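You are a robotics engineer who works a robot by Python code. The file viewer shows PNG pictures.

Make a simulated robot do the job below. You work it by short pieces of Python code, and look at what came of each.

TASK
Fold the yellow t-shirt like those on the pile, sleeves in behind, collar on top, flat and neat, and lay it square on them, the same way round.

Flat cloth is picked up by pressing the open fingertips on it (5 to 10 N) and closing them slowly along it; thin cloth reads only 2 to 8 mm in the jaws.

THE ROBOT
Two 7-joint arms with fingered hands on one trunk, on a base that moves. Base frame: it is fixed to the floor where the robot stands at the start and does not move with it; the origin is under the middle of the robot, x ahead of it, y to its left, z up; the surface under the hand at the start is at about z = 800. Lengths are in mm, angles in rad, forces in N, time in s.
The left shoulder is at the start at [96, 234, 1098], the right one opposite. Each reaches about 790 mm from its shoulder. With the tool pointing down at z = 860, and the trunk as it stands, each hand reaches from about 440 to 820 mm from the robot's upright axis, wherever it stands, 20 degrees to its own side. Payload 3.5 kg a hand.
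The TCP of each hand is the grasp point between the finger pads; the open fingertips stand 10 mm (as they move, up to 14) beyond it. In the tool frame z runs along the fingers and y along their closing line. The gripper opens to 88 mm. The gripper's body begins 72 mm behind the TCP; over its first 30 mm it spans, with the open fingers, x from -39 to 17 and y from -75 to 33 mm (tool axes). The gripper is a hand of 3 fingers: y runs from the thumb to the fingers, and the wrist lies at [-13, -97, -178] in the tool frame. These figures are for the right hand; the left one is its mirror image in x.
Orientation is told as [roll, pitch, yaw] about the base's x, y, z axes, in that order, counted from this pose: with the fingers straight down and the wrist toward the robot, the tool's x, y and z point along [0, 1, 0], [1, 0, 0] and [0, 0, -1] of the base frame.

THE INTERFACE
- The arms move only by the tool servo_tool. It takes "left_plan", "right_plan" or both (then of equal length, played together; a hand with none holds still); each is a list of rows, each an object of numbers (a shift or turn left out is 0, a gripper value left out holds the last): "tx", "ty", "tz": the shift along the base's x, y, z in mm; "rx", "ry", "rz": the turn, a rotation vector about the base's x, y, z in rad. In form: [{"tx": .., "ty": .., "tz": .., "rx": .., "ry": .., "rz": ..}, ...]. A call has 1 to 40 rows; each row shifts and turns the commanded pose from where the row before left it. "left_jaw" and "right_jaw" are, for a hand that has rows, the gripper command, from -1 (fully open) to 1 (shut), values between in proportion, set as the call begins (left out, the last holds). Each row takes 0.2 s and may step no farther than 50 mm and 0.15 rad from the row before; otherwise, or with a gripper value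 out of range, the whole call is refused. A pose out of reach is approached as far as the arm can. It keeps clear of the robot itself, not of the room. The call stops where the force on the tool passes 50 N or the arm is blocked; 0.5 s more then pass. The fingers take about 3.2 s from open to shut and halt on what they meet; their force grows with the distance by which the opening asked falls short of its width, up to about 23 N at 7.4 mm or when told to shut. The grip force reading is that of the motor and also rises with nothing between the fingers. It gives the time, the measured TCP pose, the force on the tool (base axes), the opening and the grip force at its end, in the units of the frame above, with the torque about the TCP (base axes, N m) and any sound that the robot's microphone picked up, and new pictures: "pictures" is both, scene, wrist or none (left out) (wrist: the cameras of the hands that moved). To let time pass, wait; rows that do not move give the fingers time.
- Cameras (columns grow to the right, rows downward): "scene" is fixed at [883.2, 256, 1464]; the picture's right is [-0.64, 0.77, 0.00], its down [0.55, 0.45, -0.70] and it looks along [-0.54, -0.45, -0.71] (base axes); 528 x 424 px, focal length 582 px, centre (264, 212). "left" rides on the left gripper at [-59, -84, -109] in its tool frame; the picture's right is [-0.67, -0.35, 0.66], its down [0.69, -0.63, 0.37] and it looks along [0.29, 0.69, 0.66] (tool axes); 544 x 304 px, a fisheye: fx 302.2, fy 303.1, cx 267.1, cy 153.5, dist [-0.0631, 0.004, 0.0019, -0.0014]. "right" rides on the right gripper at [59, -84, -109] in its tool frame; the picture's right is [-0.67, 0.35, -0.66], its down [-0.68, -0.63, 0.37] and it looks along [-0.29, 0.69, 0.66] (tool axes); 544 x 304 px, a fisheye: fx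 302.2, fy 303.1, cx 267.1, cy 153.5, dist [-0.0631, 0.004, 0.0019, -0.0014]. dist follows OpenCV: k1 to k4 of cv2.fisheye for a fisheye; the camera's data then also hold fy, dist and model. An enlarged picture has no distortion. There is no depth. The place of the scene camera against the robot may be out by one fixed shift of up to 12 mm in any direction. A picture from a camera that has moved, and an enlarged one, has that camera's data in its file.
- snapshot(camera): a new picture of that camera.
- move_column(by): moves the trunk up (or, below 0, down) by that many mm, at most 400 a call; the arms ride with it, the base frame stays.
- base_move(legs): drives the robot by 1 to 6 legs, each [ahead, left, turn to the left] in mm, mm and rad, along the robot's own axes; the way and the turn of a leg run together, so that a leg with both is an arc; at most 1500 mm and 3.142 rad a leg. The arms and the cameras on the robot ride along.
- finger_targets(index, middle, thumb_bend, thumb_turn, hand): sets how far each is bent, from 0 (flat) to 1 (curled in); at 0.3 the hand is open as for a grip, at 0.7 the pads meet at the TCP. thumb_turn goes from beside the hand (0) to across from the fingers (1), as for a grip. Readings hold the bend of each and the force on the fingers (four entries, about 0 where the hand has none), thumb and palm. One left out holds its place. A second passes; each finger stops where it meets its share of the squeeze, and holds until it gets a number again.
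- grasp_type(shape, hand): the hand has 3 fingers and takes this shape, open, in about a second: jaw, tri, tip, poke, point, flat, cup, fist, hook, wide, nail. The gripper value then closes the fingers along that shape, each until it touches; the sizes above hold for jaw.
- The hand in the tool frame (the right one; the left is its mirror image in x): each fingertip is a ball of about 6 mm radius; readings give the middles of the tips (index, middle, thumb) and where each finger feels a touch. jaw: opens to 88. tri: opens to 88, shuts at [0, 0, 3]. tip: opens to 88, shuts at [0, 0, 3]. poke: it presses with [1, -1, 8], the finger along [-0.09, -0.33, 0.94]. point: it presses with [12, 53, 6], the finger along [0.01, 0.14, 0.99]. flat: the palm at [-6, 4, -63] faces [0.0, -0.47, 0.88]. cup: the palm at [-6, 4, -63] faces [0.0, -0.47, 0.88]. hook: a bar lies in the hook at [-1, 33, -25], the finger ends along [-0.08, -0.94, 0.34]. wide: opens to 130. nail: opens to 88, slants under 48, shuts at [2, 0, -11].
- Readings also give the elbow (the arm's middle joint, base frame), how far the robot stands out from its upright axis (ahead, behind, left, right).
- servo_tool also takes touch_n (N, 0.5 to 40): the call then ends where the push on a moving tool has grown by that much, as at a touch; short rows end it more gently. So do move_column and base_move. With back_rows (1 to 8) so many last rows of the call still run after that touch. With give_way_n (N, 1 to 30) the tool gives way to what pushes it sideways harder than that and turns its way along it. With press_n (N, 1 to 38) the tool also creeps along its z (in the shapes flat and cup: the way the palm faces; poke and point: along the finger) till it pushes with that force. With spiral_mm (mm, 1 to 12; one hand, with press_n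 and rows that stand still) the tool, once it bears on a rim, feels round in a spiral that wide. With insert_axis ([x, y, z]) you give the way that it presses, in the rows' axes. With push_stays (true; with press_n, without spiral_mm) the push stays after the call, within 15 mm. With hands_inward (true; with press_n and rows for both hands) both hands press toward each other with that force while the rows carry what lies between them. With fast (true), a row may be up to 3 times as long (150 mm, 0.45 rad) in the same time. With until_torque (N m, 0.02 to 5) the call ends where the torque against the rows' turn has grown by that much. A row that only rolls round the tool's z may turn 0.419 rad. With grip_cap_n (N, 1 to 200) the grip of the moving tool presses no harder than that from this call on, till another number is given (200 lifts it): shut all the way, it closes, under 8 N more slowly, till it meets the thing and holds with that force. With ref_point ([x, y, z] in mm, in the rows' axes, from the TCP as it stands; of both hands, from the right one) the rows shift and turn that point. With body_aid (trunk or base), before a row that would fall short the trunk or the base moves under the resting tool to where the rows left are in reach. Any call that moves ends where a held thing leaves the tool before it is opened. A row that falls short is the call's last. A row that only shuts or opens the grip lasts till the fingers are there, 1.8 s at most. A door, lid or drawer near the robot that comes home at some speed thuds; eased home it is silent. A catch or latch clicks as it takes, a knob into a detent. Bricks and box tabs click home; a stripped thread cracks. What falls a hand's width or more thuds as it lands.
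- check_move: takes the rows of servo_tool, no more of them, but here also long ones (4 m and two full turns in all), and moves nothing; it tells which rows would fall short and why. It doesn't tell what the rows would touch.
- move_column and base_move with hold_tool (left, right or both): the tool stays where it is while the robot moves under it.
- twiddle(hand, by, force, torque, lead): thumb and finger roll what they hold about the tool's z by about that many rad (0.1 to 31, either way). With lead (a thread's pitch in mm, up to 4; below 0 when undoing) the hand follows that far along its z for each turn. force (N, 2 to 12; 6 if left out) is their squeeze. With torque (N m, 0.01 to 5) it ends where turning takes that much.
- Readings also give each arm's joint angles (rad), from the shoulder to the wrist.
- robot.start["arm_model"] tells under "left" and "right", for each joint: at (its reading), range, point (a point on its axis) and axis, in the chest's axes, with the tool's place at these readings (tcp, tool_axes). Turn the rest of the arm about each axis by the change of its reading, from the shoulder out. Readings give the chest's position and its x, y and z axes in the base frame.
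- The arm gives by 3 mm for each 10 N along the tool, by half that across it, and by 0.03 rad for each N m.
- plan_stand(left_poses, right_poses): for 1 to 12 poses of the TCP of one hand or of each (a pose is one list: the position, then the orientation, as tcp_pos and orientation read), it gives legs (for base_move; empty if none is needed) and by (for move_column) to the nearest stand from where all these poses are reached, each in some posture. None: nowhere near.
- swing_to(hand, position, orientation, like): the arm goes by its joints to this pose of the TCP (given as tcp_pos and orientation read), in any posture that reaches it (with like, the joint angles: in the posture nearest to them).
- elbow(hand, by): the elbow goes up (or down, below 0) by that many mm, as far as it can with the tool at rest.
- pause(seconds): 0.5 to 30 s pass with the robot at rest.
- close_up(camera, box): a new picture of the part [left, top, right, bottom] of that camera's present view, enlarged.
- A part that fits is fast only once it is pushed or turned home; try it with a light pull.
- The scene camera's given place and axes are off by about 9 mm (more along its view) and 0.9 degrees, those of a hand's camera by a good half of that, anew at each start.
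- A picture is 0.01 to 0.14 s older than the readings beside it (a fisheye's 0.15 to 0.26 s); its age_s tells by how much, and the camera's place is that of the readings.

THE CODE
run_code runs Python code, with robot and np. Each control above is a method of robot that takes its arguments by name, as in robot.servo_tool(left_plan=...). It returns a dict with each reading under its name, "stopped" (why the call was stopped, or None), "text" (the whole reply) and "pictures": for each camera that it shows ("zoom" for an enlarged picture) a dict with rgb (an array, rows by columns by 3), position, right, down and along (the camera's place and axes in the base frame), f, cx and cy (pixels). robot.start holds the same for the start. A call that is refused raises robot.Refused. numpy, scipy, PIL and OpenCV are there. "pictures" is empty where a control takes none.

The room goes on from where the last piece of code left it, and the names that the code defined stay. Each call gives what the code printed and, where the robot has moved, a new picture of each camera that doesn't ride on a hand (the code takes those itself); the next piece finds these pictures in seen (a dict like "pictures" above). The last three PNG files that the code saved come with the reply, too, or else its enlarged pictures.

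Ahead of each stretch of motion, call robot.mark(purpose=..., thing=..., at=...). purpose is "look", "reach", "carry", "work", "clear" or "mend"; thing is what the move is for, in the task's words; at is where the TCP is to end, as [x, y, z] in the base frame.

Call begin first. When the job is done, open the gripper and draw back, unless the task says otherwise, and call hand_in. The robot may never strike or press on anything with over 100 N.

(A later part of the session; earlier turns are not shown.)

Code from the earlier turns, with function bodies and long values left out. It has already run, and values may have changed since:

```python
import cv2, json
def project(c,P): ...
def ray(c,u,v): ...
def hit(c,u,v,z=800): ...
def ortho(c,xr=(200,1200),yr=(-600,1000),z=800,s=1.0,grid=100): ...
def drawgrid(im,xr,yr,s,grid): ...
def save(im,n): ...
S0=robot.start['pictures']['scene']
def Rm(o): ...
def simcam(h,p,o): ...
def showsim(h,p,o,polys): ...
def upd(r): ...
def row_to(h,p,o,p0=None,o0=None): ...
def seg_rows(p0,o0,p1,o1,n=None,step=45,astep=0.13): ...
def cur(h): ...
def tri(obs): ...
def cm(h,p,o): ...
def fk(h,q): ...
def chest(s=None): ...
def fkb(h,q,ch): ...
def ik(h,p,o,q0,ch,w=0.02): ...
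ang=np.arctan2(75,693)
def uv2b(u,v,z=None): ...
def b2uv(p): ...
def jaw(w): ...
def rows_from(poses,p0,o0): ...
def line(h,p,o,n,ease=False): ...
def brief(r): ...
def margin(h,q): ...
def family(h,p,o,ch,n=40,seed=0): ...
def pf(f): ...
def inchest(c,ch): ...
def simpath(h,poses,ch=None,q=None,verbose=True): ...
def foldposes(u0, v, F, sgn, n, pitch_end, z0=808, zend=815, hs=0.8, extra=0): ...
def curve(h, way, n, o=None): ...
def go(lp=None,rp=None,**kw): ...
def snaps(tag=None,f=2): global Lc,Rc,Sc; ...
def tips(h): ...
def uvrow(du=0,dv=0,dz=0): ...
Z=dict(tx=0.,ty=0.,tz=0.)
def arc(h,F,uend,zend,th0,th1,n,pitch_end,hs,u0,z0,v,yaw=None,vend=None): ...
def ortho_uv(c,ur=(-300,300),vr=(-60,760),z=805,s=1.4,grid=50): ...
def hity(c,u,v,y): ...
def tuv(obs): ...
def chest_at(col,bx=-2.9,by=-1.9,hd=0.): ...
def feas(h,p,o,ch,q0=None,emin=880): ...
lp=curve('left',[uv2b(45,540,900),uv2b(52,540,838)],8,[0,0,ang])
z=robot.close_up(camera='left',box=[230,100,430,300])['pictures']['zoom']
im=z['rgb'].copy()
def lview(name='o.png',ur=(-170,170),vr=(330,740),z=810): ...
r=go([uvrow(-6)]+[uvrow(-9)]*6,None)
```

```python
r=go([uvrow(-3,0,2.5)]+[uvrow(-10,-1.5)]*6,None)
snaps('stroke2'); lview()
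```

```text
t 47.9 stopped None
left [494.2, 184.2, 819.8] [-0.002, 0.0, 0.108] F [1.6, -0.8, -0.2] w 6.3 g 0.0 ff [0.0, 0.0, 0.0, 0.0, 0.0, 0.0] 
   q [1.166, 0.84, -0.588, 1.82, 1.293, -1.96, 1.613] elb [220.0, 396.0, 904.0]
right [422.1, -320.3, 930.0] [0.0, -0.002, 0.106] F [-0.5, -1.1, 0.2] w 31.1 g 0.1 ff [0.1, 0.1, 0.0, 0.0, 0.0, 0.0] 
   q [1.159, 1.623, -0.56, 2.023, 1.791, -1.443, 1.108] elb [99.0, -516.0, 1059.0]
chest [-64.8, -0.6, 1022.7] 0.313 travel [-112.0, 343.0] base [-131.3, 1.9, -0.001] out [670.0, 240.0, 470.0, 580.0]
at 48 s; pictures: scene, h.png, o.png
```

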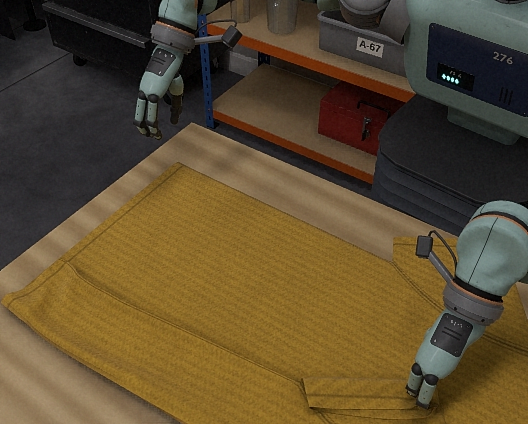

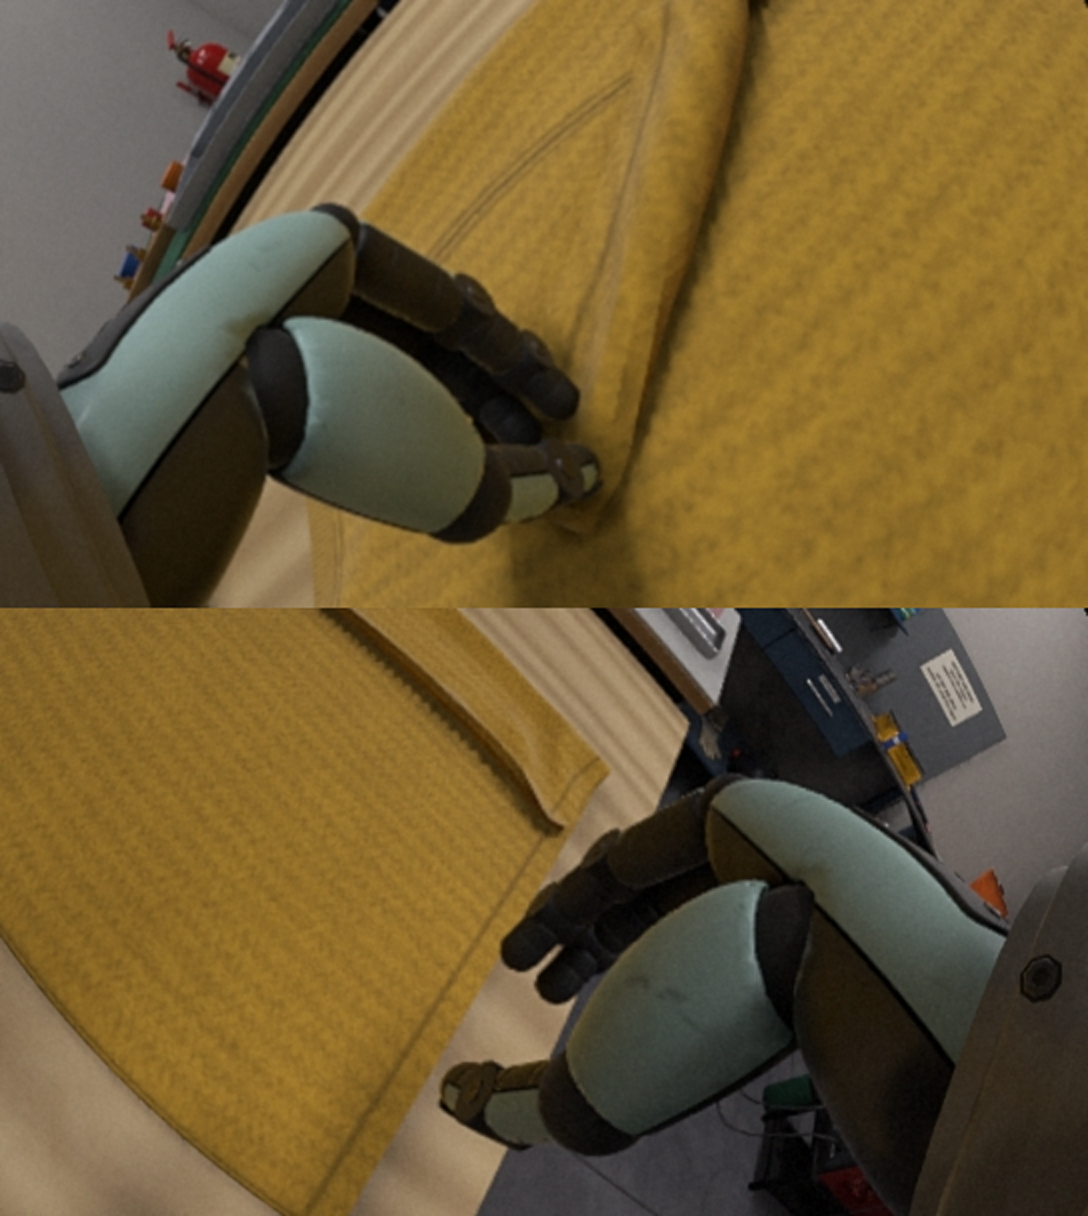

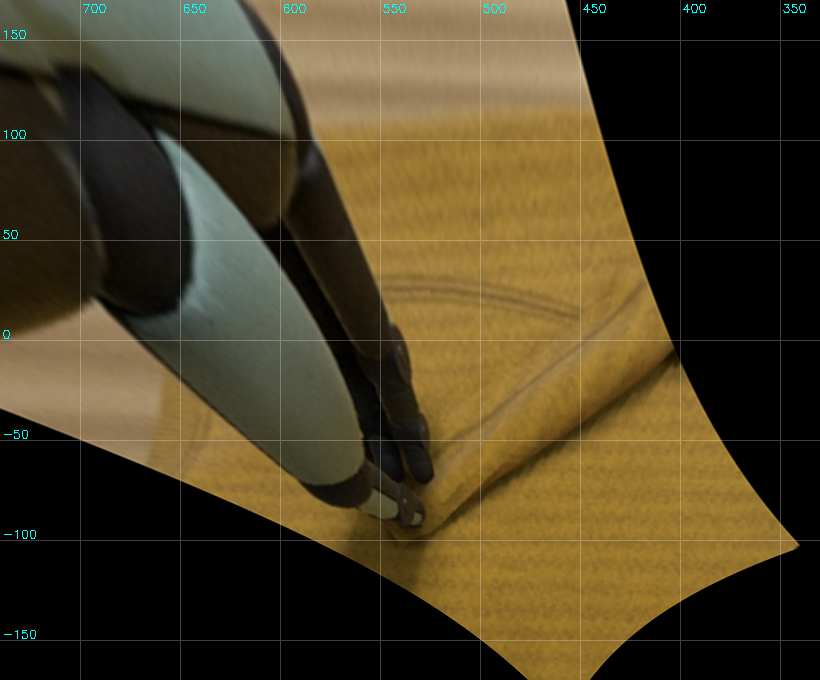

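```python
r=go([uvrow(-8,-4,-1)]+[uvrow(-10,-5)]*6+[uvrow(-6,-2,6),uvrow(-3,0,16),uvrow(0,0,22),uvrow(5,0,20)],None)
snaps('stroke3'); lview(ur=(-200,170))
z=robot.close_up(camera='scene',box=[250,290,480,424])['pictures']['zoom']; save(z['rgb'],'z1.png')
```

```text
t 50.4 stopped None
left [426.3, 140.7, 883.2] [-0.002, 0.002, 0.108] F [-1.0, -1.1, -1.8] w 6.3 g 0.0 ff [0.0, 0.1, 0.2, 0.0, 0.0, 0.0] 
   q [1.342, 0.899, -0.675, 2.077, 1.672, -2.314, 2.084] elb [240.1, 395.0, 952.0]
right [422.1, -320.5, 929.9] [0.0, -0.002, 0.106] F [-0.7, -1.1, 0.3] w 31.1 g 0.1 ff [0.0, 0.1, 0.0, 0.0, 0.0, 0.0] 
   q [1.159, 1.623, -0.56, 2.021, 1.791, -1.443, 1.108] elb [99.0, -516.0, 1059.0]
chest [-64.9, -0.9, 1022.7] 0.313 travel [-112.0, 343.0] base [-131.3, 1.9, -0.001] out [610.0, 240.0, 470.0, 580.0]
at 50 s; pictures: scene, h.png, o.png, z1.png
```

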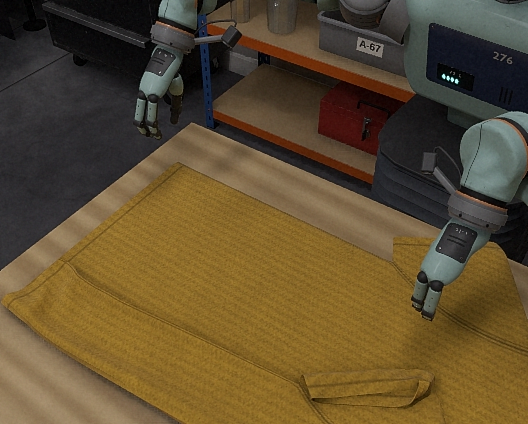

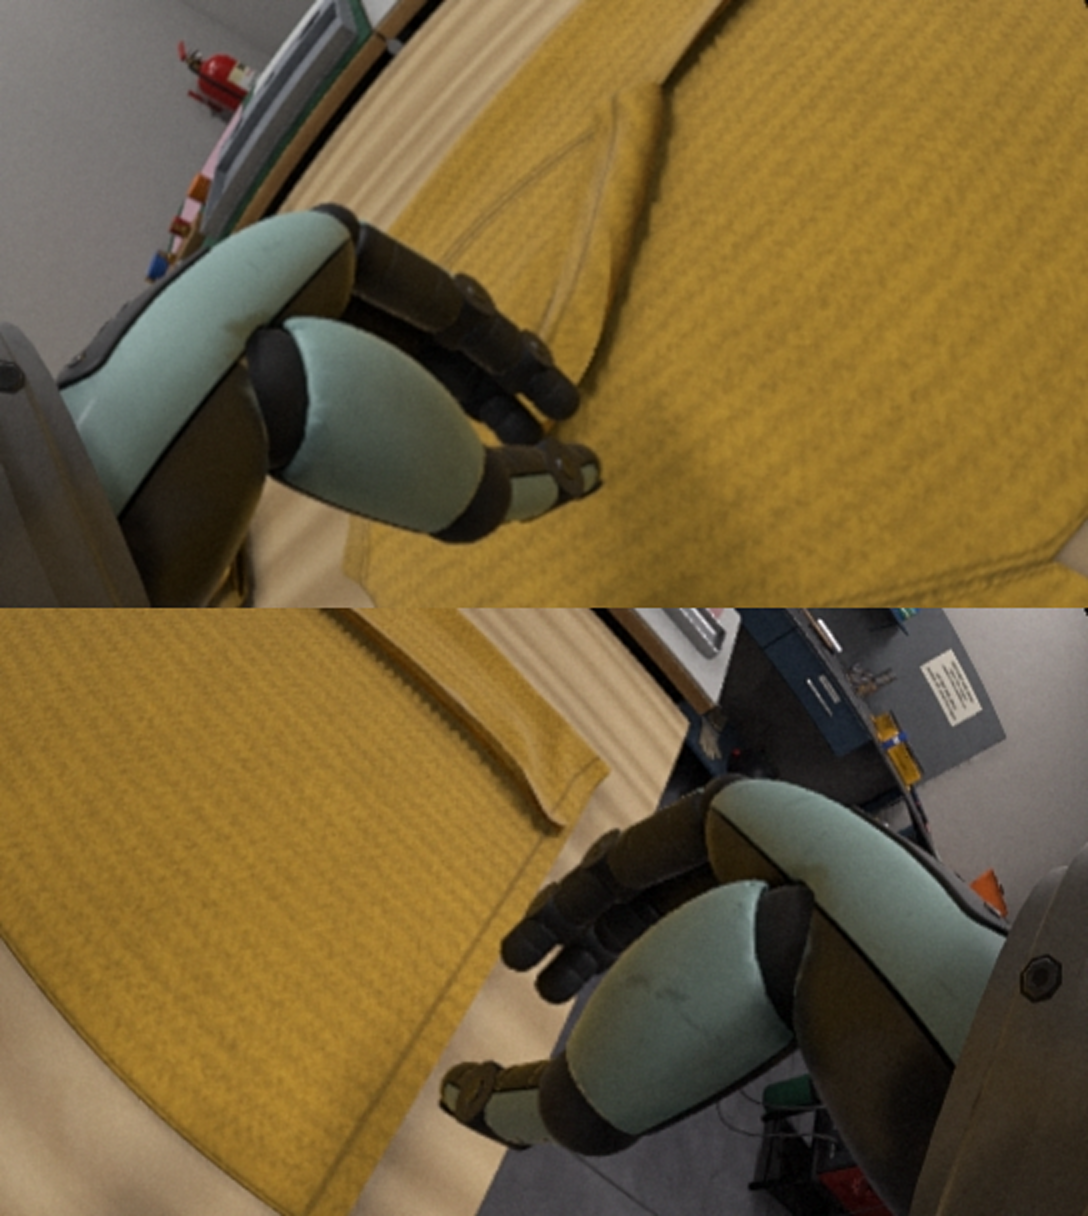

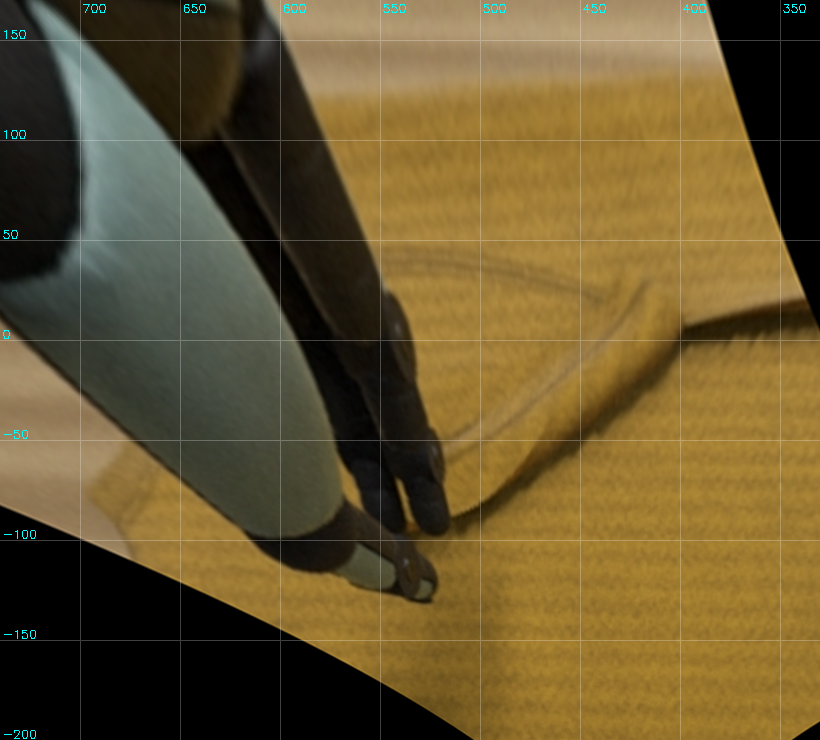

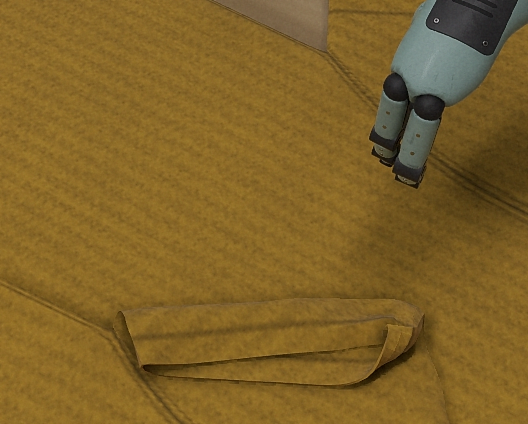

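```python
zs=robot.close_up(camera='scene',box=[290,340,450,424])['pictures']['zoom']; save(cv2.resize(zs['rgb'],None,fx=2,fy=2,interpolation=cv2.INTER_CUBIC),'z1.png')
zl=robot.close_up(camera='left',box=[220,30,400,230])['pictures']['zoom']; save(cv2.resize(zl['rgb'],None,fx=1.8,fy=1.8,interpolation=cv2.INTER_CUBIC),'z2.png')
ims=[]
for z in (806,815,824):
    ims.append(np.vstack([ortho_uv(c,ur=(-130,70),vr=(360,600),z=z,s=1.8,grid=50) for c in (zl,zs)]))
save(np.hstack(ims),'o.png')
```

```text
at 50 s; pictures: z1.png, z2.png, o.png
```

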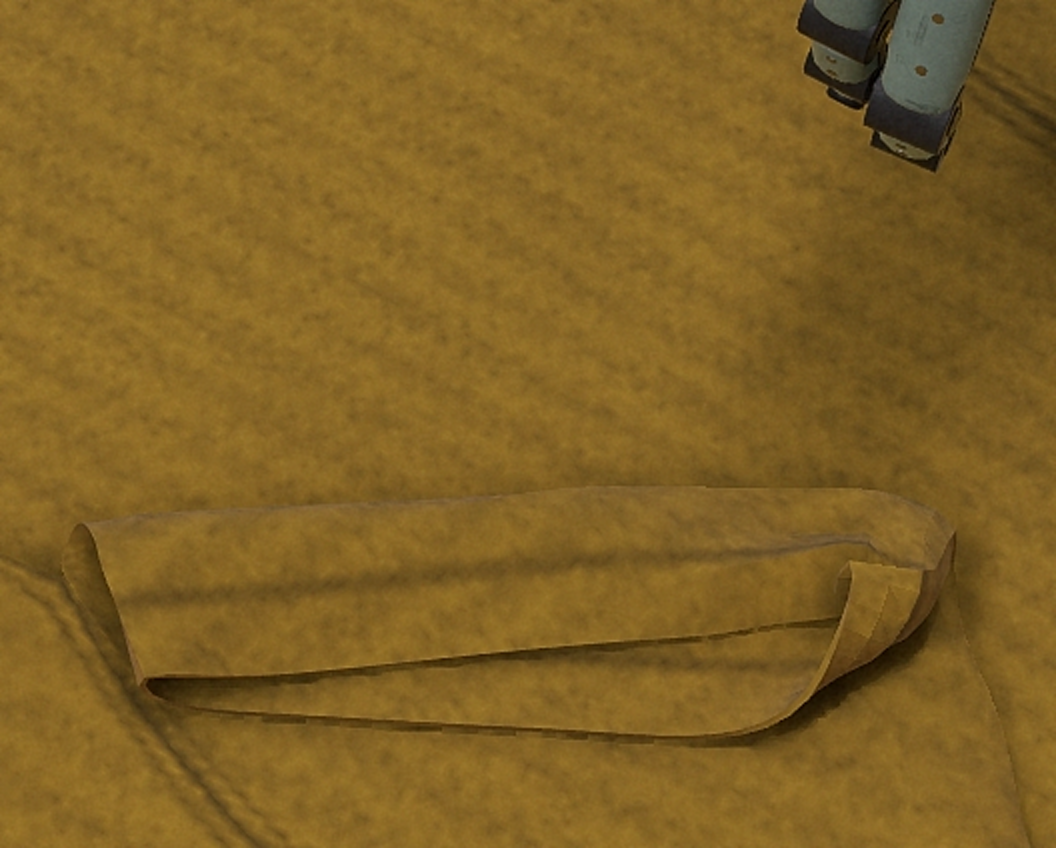

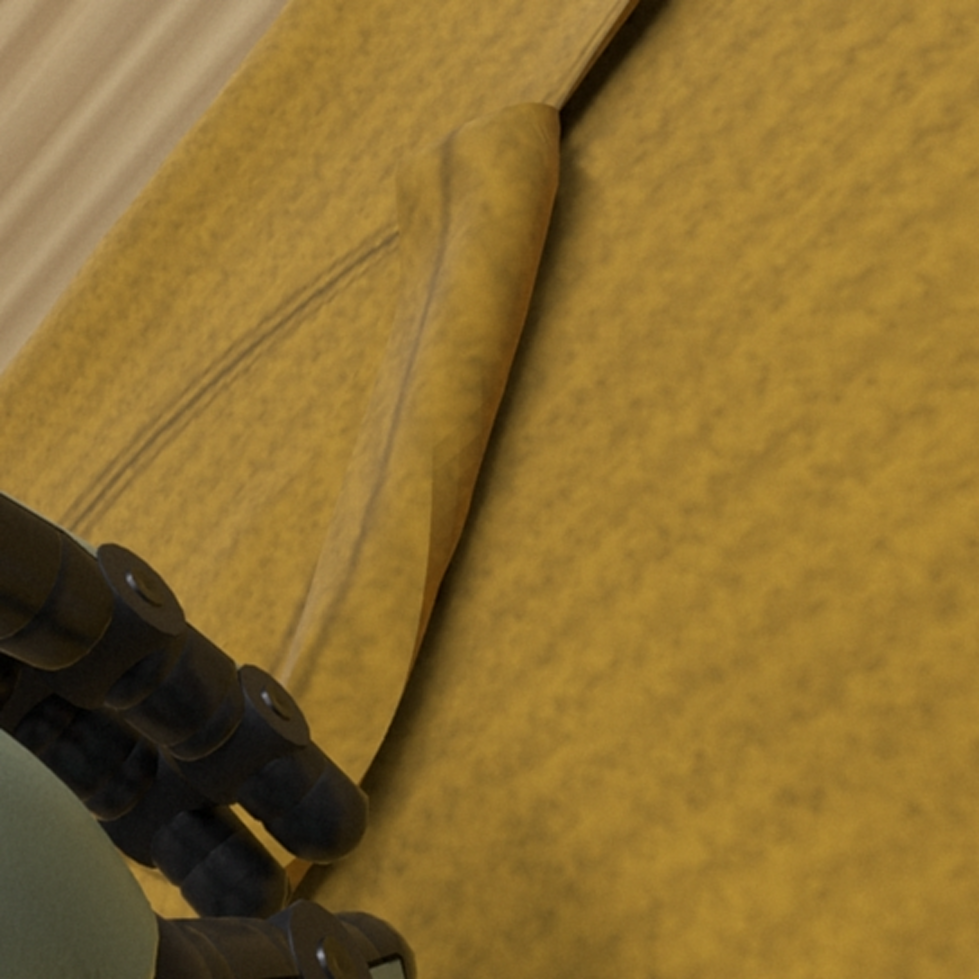

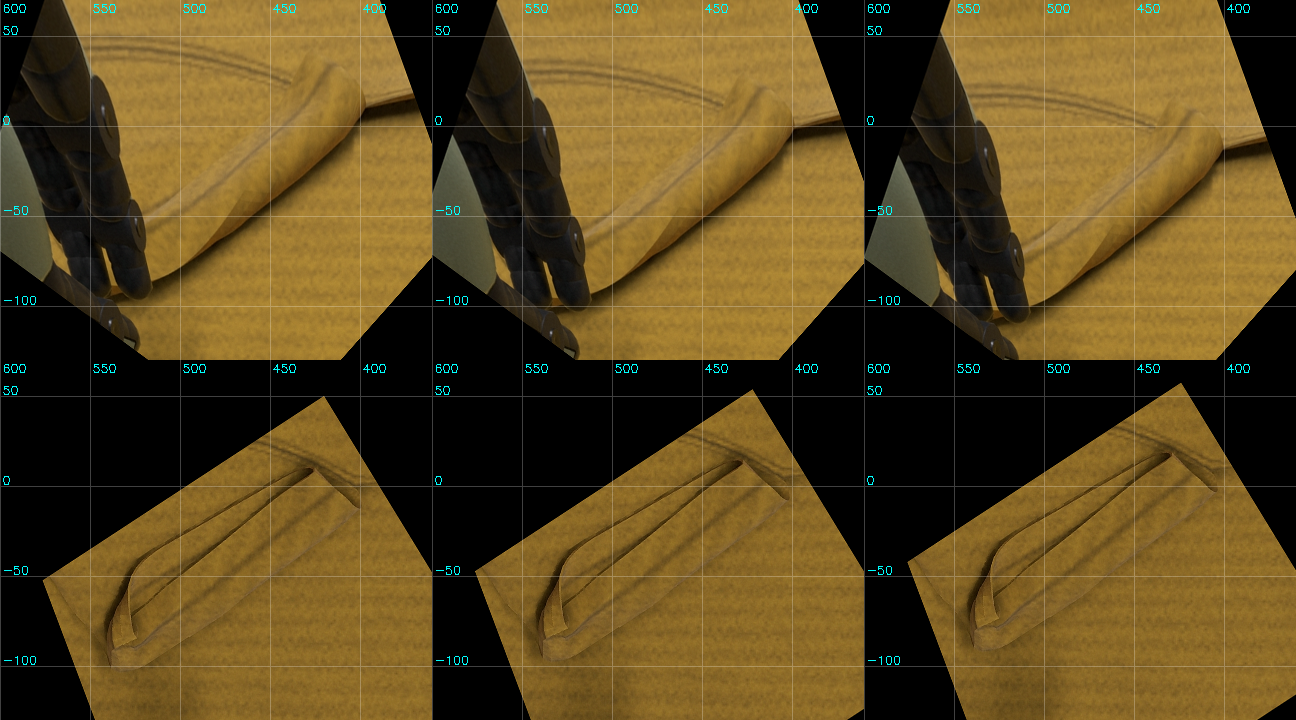

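```python
robot.mark(purpose='reach',thing='near sleeve and near hem corner of the yellow t-shirt',at=uv2b(-316,532,811).tolist())
r=upd(robot.move_column(by=115,hold_tool='both')); brief(r)
lp=curve('left',[uv2b(-300,530,885),uv2b(-314,532,830)],8,[0,0,ang]); rp=curve('right',[uv2b(-210,26,880),uv2b(-212,26,830)],8,[0,0,ang])
r=go(lp,rp,left_jaw=jaw(34),right_jaw=jaw(38))
snaps('pre2')
def tipview(hs=('left','right'),z=802,name='z.png'):
    out=[]
    for h in hs:
        box=[200,110,390,300] if h=='left' else [150,110,340,300]
        c=robot.close_up(camera=h,box=box)['pictures']['zoom']; im=(255*(c['rgb']/255.)**0.75).astype(np.uint8).copy()
        for t in tips(h):
            q=project(c,t); rr=6*c['f']/((t-c['position'])@c['along'])
            cv2.circle(im,tuple(int(round(k)) for k in q),int(rr),(255,0,0),1)
            q=project(c,[t[0],t[1],z]); cv2.circle(im,tuple(int(round(k)) for k in q),2,(0,0,255),-1)
        out.append(im)
    save(np.hstack(out),name)
def ptips():
    for h in('left','right'): print(h,[np.r_[b2uv(t),t[2]].round().tolist() for t in tips(h)])
tipview(); ptips()
save(np.hstack([ortho_uv(Lc,ur=(-400,-200),vr=(380,620),z=802,s=2.2),ortho_uv(Rc,ur=(-300,-100),vr=(-50,190),z=802,s=2.2)]),'o.png')
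```

```text
t 52.8 stopped None
left [426.7, 140.5, 881.5] [0.0, 0.002, 0.108] F [-1.0, -1.8, -0.8] w 6.3 g 0.1 ff [0.0, 0.0, 0.0, 0.1, 0.0, 0.0] 
   q [0.963, 0.702, -0.778, 1.806, 1.094, -1.852, 1.693] elb [166.0, 376.0, 1007.0]
right [422.5, -320.2, 928.7] [0.0, 0.0, 0.106] F [0.0, -1.2, 0.5] w 31.1 g 0.1 ff [0.0, 0.0, 0.0, 0.0, 0.1, 0.0] 
   q [0.892, 1.314, -0.74, 1.838, 1.391, -1.227, 1.019] elb [83.0, -500.0, 1112.0]
chest [-115.1, -0.9, 1148.7] 0.143 travel [-227.0, 228.0] base [-131.3, 1.9, -0.001] out [610.0, 240.0, 450.0, 570.0]
t 54.9 stopped None
left [255.0, 158.7, 830.9] [-0.002, 0.0, 0.107] F [-0.5, -0.9, 1.3] w 31.4 g 0.0 ff [0.0, 0.0, 0.1, 0.0, 0.0, 0.0] 
   q [0.599, 0.846, -0.892, 2.381, 0.962, -2.089, 2.063] elb [74.0, 433.0, 963.0]
right [411.3, -333.0, 831.2] [-0.002, -0.002, 0.106] F [-1.4, 0.2, 0.7] w 37.4 g 0.1 ff [0.0, 0.0, 0.1, 0.0, 0.0, 0.0] 
   q [0.71, 1.222, -0.775, 1.758, 1.145, -1.018, 0.963] elb [69.0, -497.0, 1065.0]
chest [-116.1, -0.7, 1148.7] 0.142 travel [-227.0, 228.0] base [-131.3, 1.9, -0.001] out [600.0, 240.0, 500.0, 570.0]
left [[-293.0, 527.0, 828.0], [-292.0, 541.0, 829.0], [-339.0, 531.0, 829.0]]
right [[-188.0, 31.0, 829.0], [-187.0, 17.0, 828.0], [-238.0, 26.0, 830.0]]
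at 55 s; pictures: scene, h.png, z.png, o.png
```

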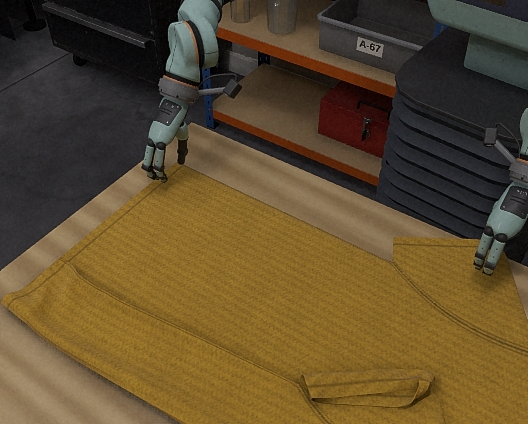

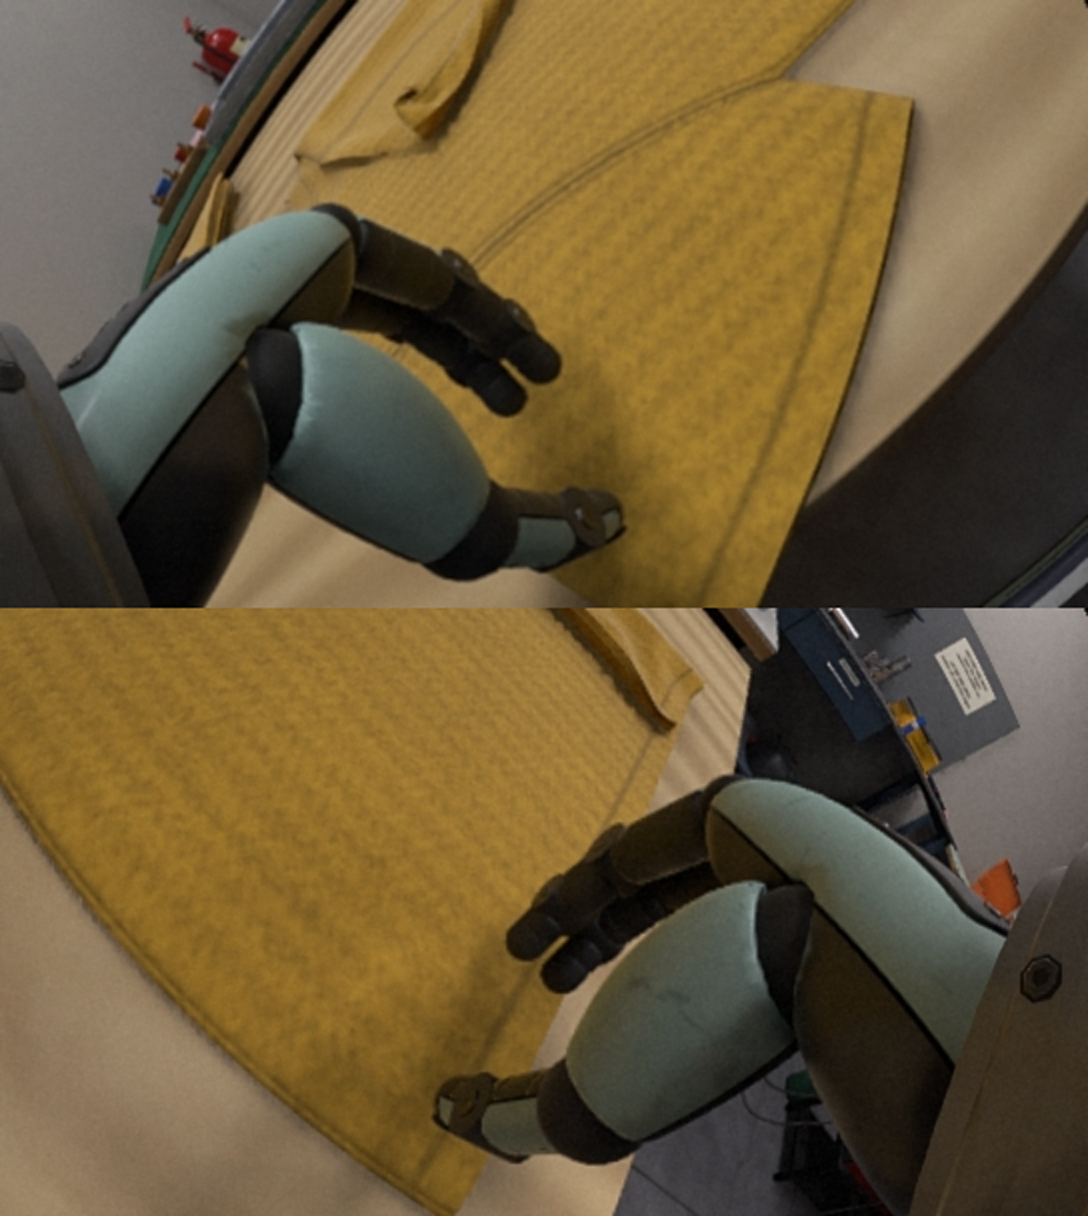

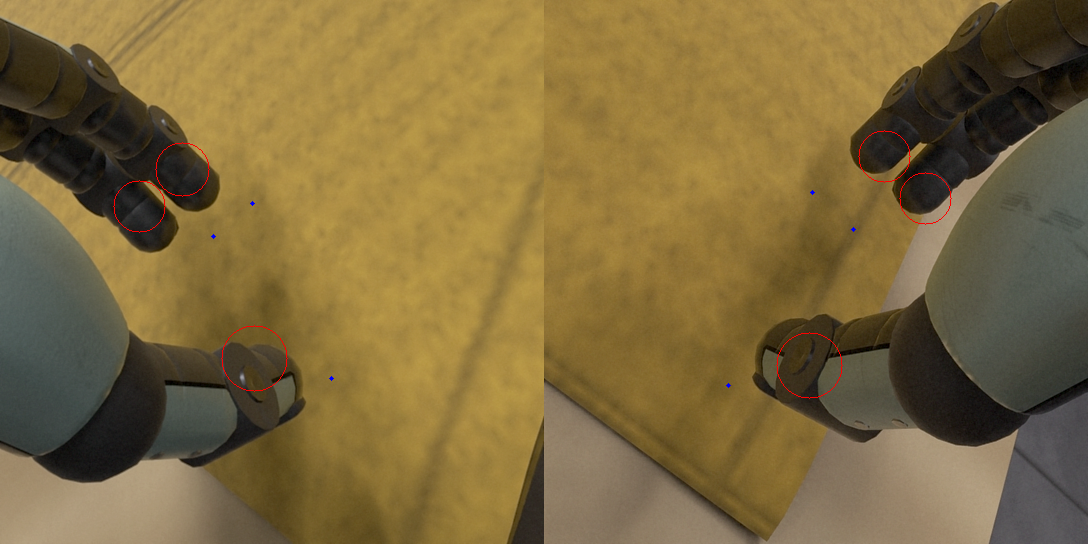

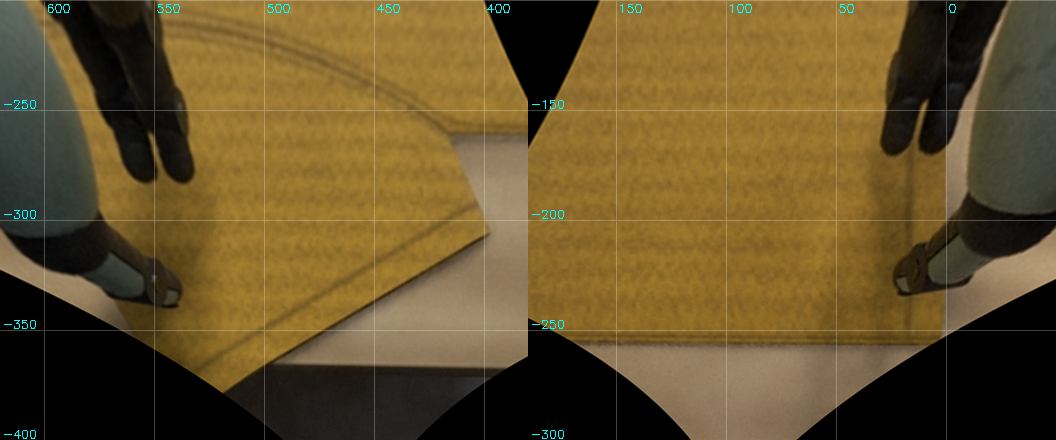

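```python
robot.mark(purpose='reach',thing='near sleeve and near hem corner of the yellow t-shirt',at=uv2b(-329,530,811).tolist())
r=upd(robot.servo_tool(left_plan=[uvrow(-9,-1,-7),uvrow(-5,-1,-7)]+[Z]*9,right_plan=[uvrow(-6,-2,-7),uvrow(-4,-2,-7)]+[Z]*9,press_n=7)); brief(r); ptips()
snaps('press2'); tipview()
```

```text
t 57.6 stopped None
left [240.9, 156.5, 812.9] [-0.002, 0.0, 0.108] F [-0.7, -1.3, 2.0] w 31.4 g 0.1 ff [0.0, 0.0, 0.0, 0.0, 0.0, 0.0] 
   q [0.553, 0.834, -0.937, 2.377, 0.871, -2.058, 2.063] elb [62.0, 433.0, 953.0]
right [402.1, -337.6, 811.7] [-0.002, -0.009, 0.106] F [0.1, -1.9, 8.6] w 34.8 g 0.0 ff [0.0, 0.1, 0.0, 0.1, 0.0, 0.0] 
   q [0.658, 1.215, -0.773, 1.752, 1.079, -0.963, 0.96] elb [61.0, -498.0, 1056.0]
chest [-117.5, -0.1, 1148.8] 0.141 travel [-227.0, 228.0] base [-131.3, 1.9, -0.001] out [590.0, 240.0, 500.0, 570.0]
left [[-307.0, 526.0, 810.0], [-306.0, 540.0, 811.0], [-353.0, 530.0, 811.0]]
right [[-199.0, 28.0, 807.0], [-198.0, 14.0, 809.0], [-249.0, 23.0, 808.0]]
at 58 s; pictures: scene, h.png, z.png
```

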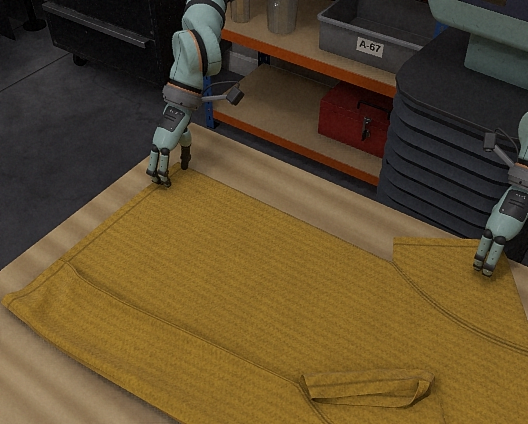

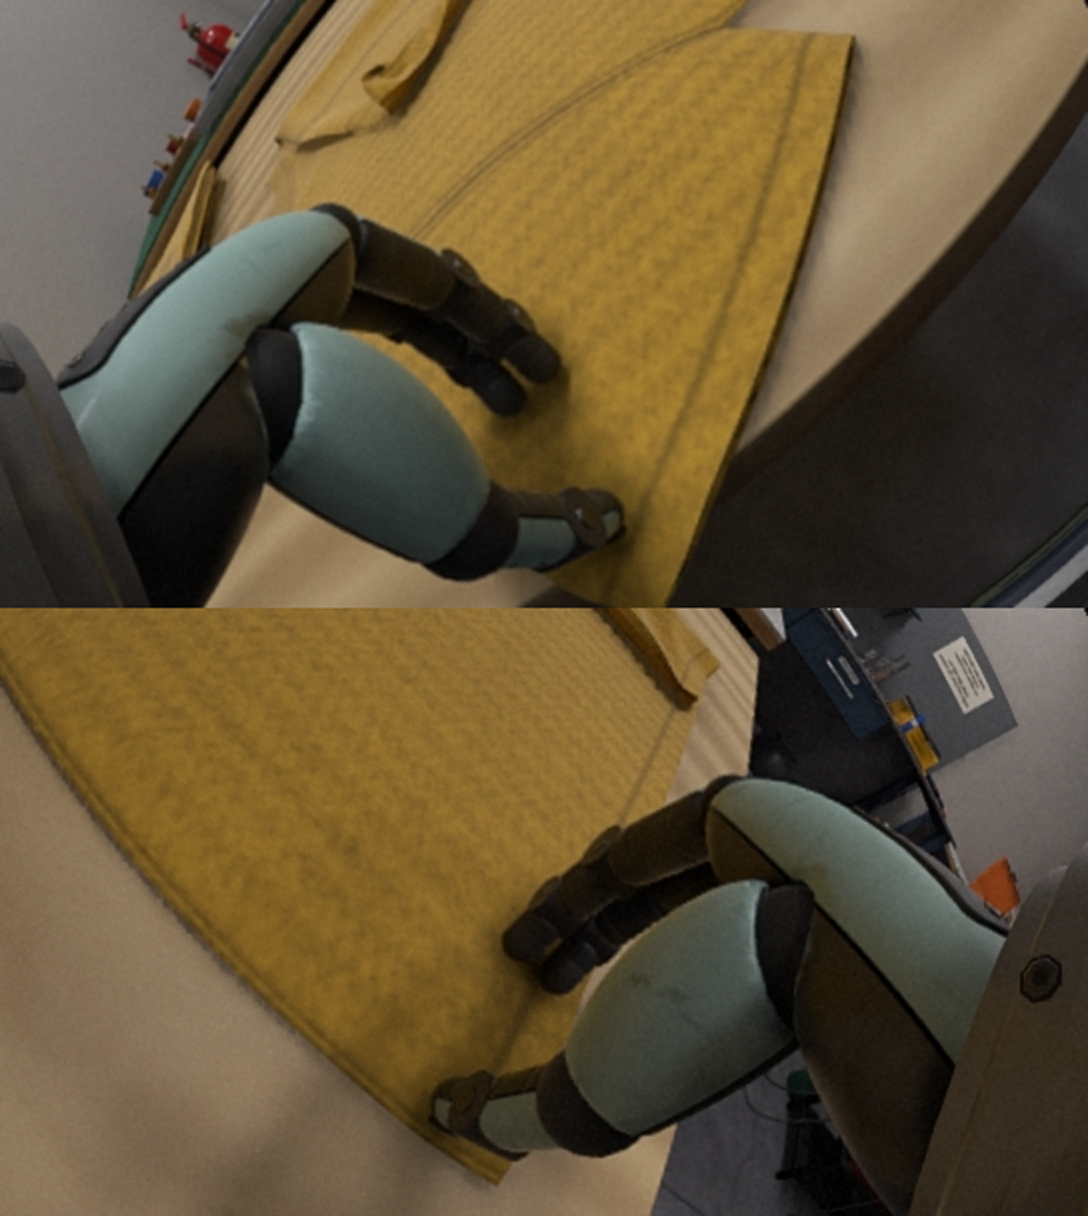

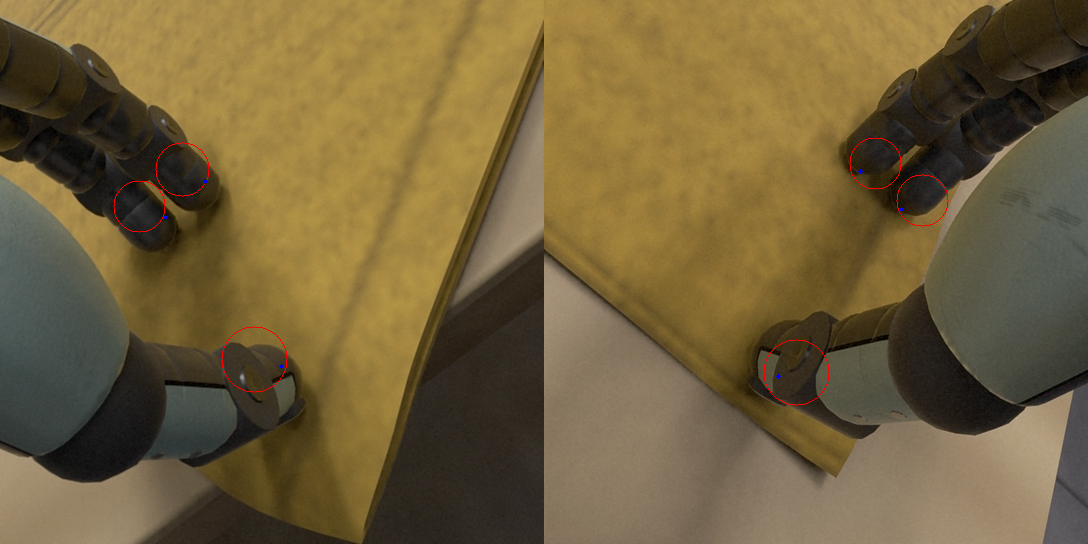

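```python
r=upd(robot.servo_tool(left_plan=[Z]*4,press_n=7)); brief(r)
if r['left_wrist_force'][2]>4.5:
    robot.mark(purpose='work',thing='pinch the near sleeve and hem corner of the yellow t-shirt',at=uv2b(-313,530,811).tolist())
    r=upd(robot.servo_tool(left_plan=[uvrow(2.6)]*6+[Z]*4,right_plan=[uvrow(2.5)]*7+[Z]*3,left_jaw=1,right_jaw=1,press_n=7)); brief(r); ptips()
snaps('pinch2')
```

```text
t 59.0 stopped None
left [241.5, 156.2, 811.1] [-0.002, -0.002, 0.108] F [-1.9, -1.1, 7.8] w 34.0 g 0.0 ff [0.0, 0.0, 0.1, 0.0, 0.0, 0.0] 
   q [0.553, 0.833, -0.941, 2.37, 0.86, -2.049, 2.058] elb [62.0, 432.0, 953.0]
right [401.5, -337.2, 811.3] [0.0, -0.01, 0.108] F [-0.9, -0.5, 7.2] w 38.5 g 0.0 ff [0.0, 0.0, 0.0, 0.0, 0.1, 0.0] 
   q [0.656, 1.213, -0.773, 1.752, 1.077, -0.96, 0.96] elb [60.0, -498.0, 1055.0]
chest [-118.2, -0.3, 1148.8] 0.14 travel [-227.0, 228.0] base [-131.3, 1.9, -0.001] out [590.0, 240.0, 500.0, 570.0]
t 61.4 stopped None
left [257.0, 157.8, 811.7] [-0.002, -0.002, 0.108] F [-2.4, -0.1, 6.6] w 0.0 g 22.3 ff [0.0, 0.1, 0.0, 0.0, 0.0, 0.1] 
   q [0.579, 0.836, -0.923, 2.328, 0.873, -2.007, 2.021] elb [69.0, 432.0, 957.0]
right [419.0, -335.3, 812.1] [0.0, -0.005, 0.106] F [-1.7, 0.6, 7.6] w 0.0 g 22.9 ff [0.0, 0.0, 0.1, 0.0, 0.0, 0.0] 
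   q [0.707, 1.171, -0.787, 1.679, 1.114, -0.972, 0.915] elb [74.0, -490.0, 1051.0]
chest [-117.9, 0.0, 1148.8] 0.14 travel [-227.0, 228.0] base [-131.3, 1.9, -0.001] out [590.0, 240.0, 500.0, 560.0]
left [[-310.0, 525.0, 807.0], [-313.0, 539.0, 809.0], [-322.0, 531.0, 809.0]]
right [[-203.0, 27.0, 808.0], [-201.0, 14.0, 808.0], [-215.0, 23.0, 808.0]]
at 62 s; pictures: scene, h.png
```

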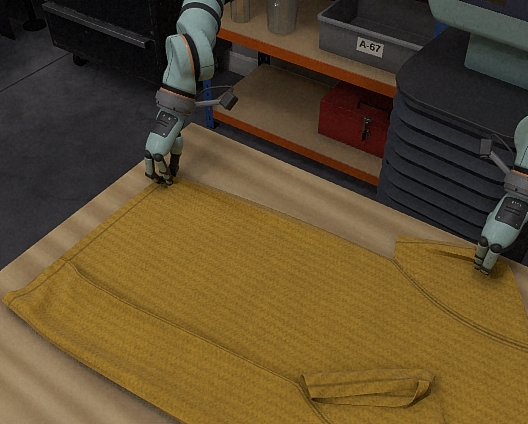

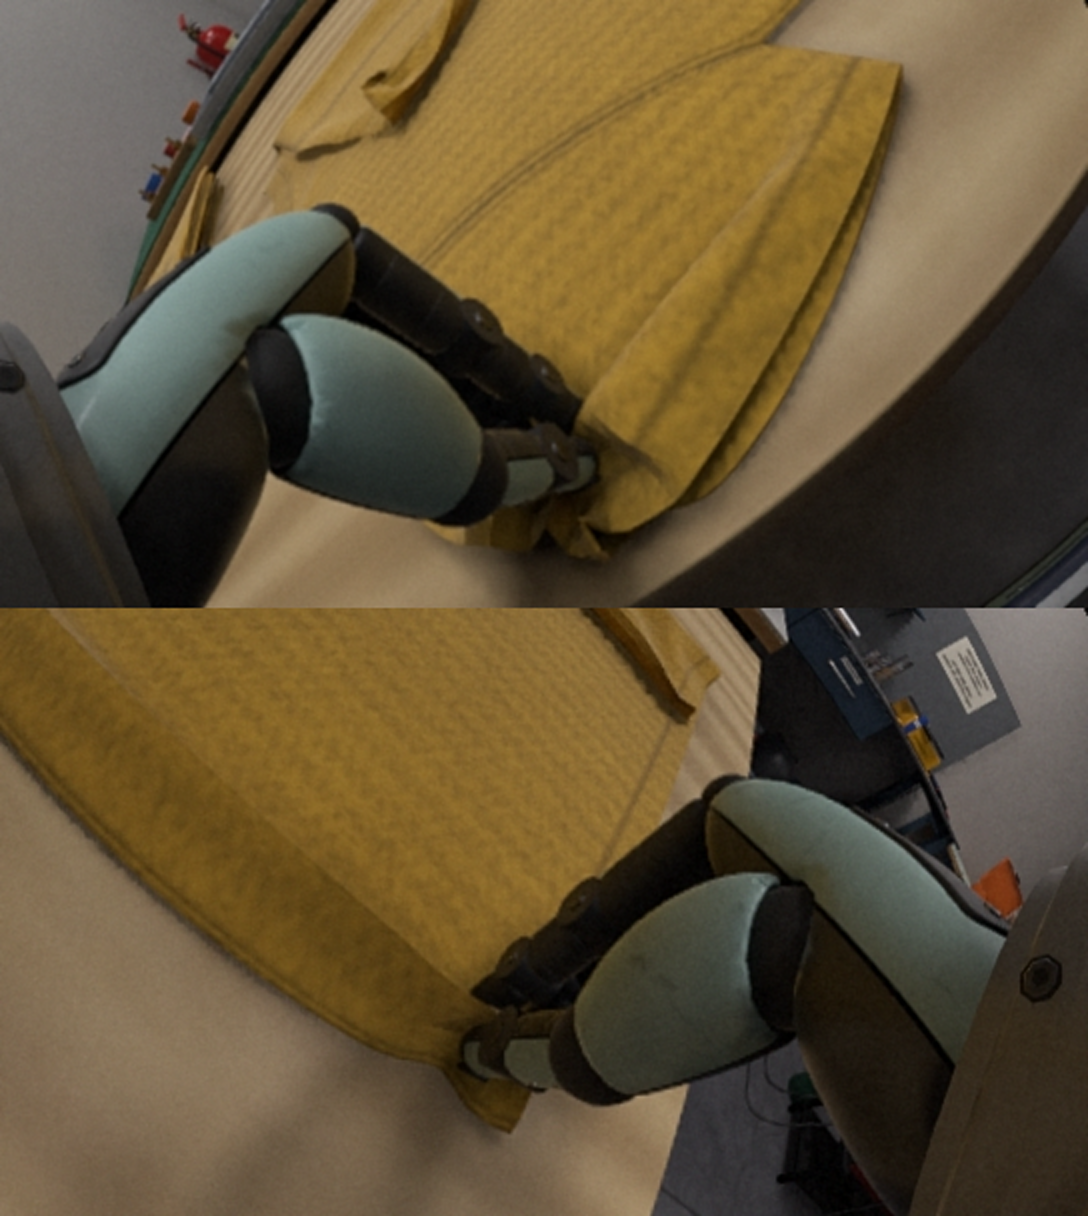

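```python
gl=b2uv(cur('left')[0]); gr=b2uv(cur('right')[0]); print(gl,gr)
B_l=dict(F=0,uend=-6,zend=828,pitch_end=0.45,hs=0.88,u0=gl[0],z0=811,v=gl[1],vend=gl[1]+2)
B_r=dict(F=0,uend=-108,zend=823,pitch_end=0.45,hs=1.0,u0=gr[0],z0=812,v=gr[1],vend=gr[1]-2)
Pl=arc('left',th0=0,th1=np.pi/2,n=9,**B_l); Pr=arc('right',th0=0,th1=np.pi/2,n=9,**B_r)
robot.mark(purpose='work',thing='fold the near side and sleeve of the yellow t-shirt in',at=uv2b(-6,gl[1],828).tolist())
r=go(rows_from(Pl,*cur('left')),rows_from(Pr,*cur('right')))
snaps('apex2')
```

```text
[-313.22940473  530.58272683] [-205.22586939   22.91467943]
t 63.9 stopped None
left [410.1, 175.2, 952.4] [-0.004, 0.223, 0.105] F [-0.3, 0.0, -0.5] w 0.0 g 23.1 ff [0.0, 0.0, 0.0, 0.1, 0.0, 0.0] 
   q [1.054, 0.766, -0.597, 1.778, 1.609, -2.19, 1.737] elb [178.0, 387.0, 1044.0]
right [467.5, -331.5, 863.5] [-0.002, 0.229, 0.112] F [-0.1, 0.6, -1.2] w 0.0 g 23.5 ff [0.1, 0.0, 0.1, 0.1, 0.1, 0.0] 
   q [1.033, 1.051, -0.857, 1.353, 1.555, -1.342, 0.756] elb [142.0, -449.0, 1080.0]
chest [-115.2, -0.5, 1149.9] 0.142 travel [-227.0, 228.0] base [-131.3, 1.9, -0.001] out [650.0, 240.0, 460.0, 520.0]
at 64 s; pictures: scene, h.png
```

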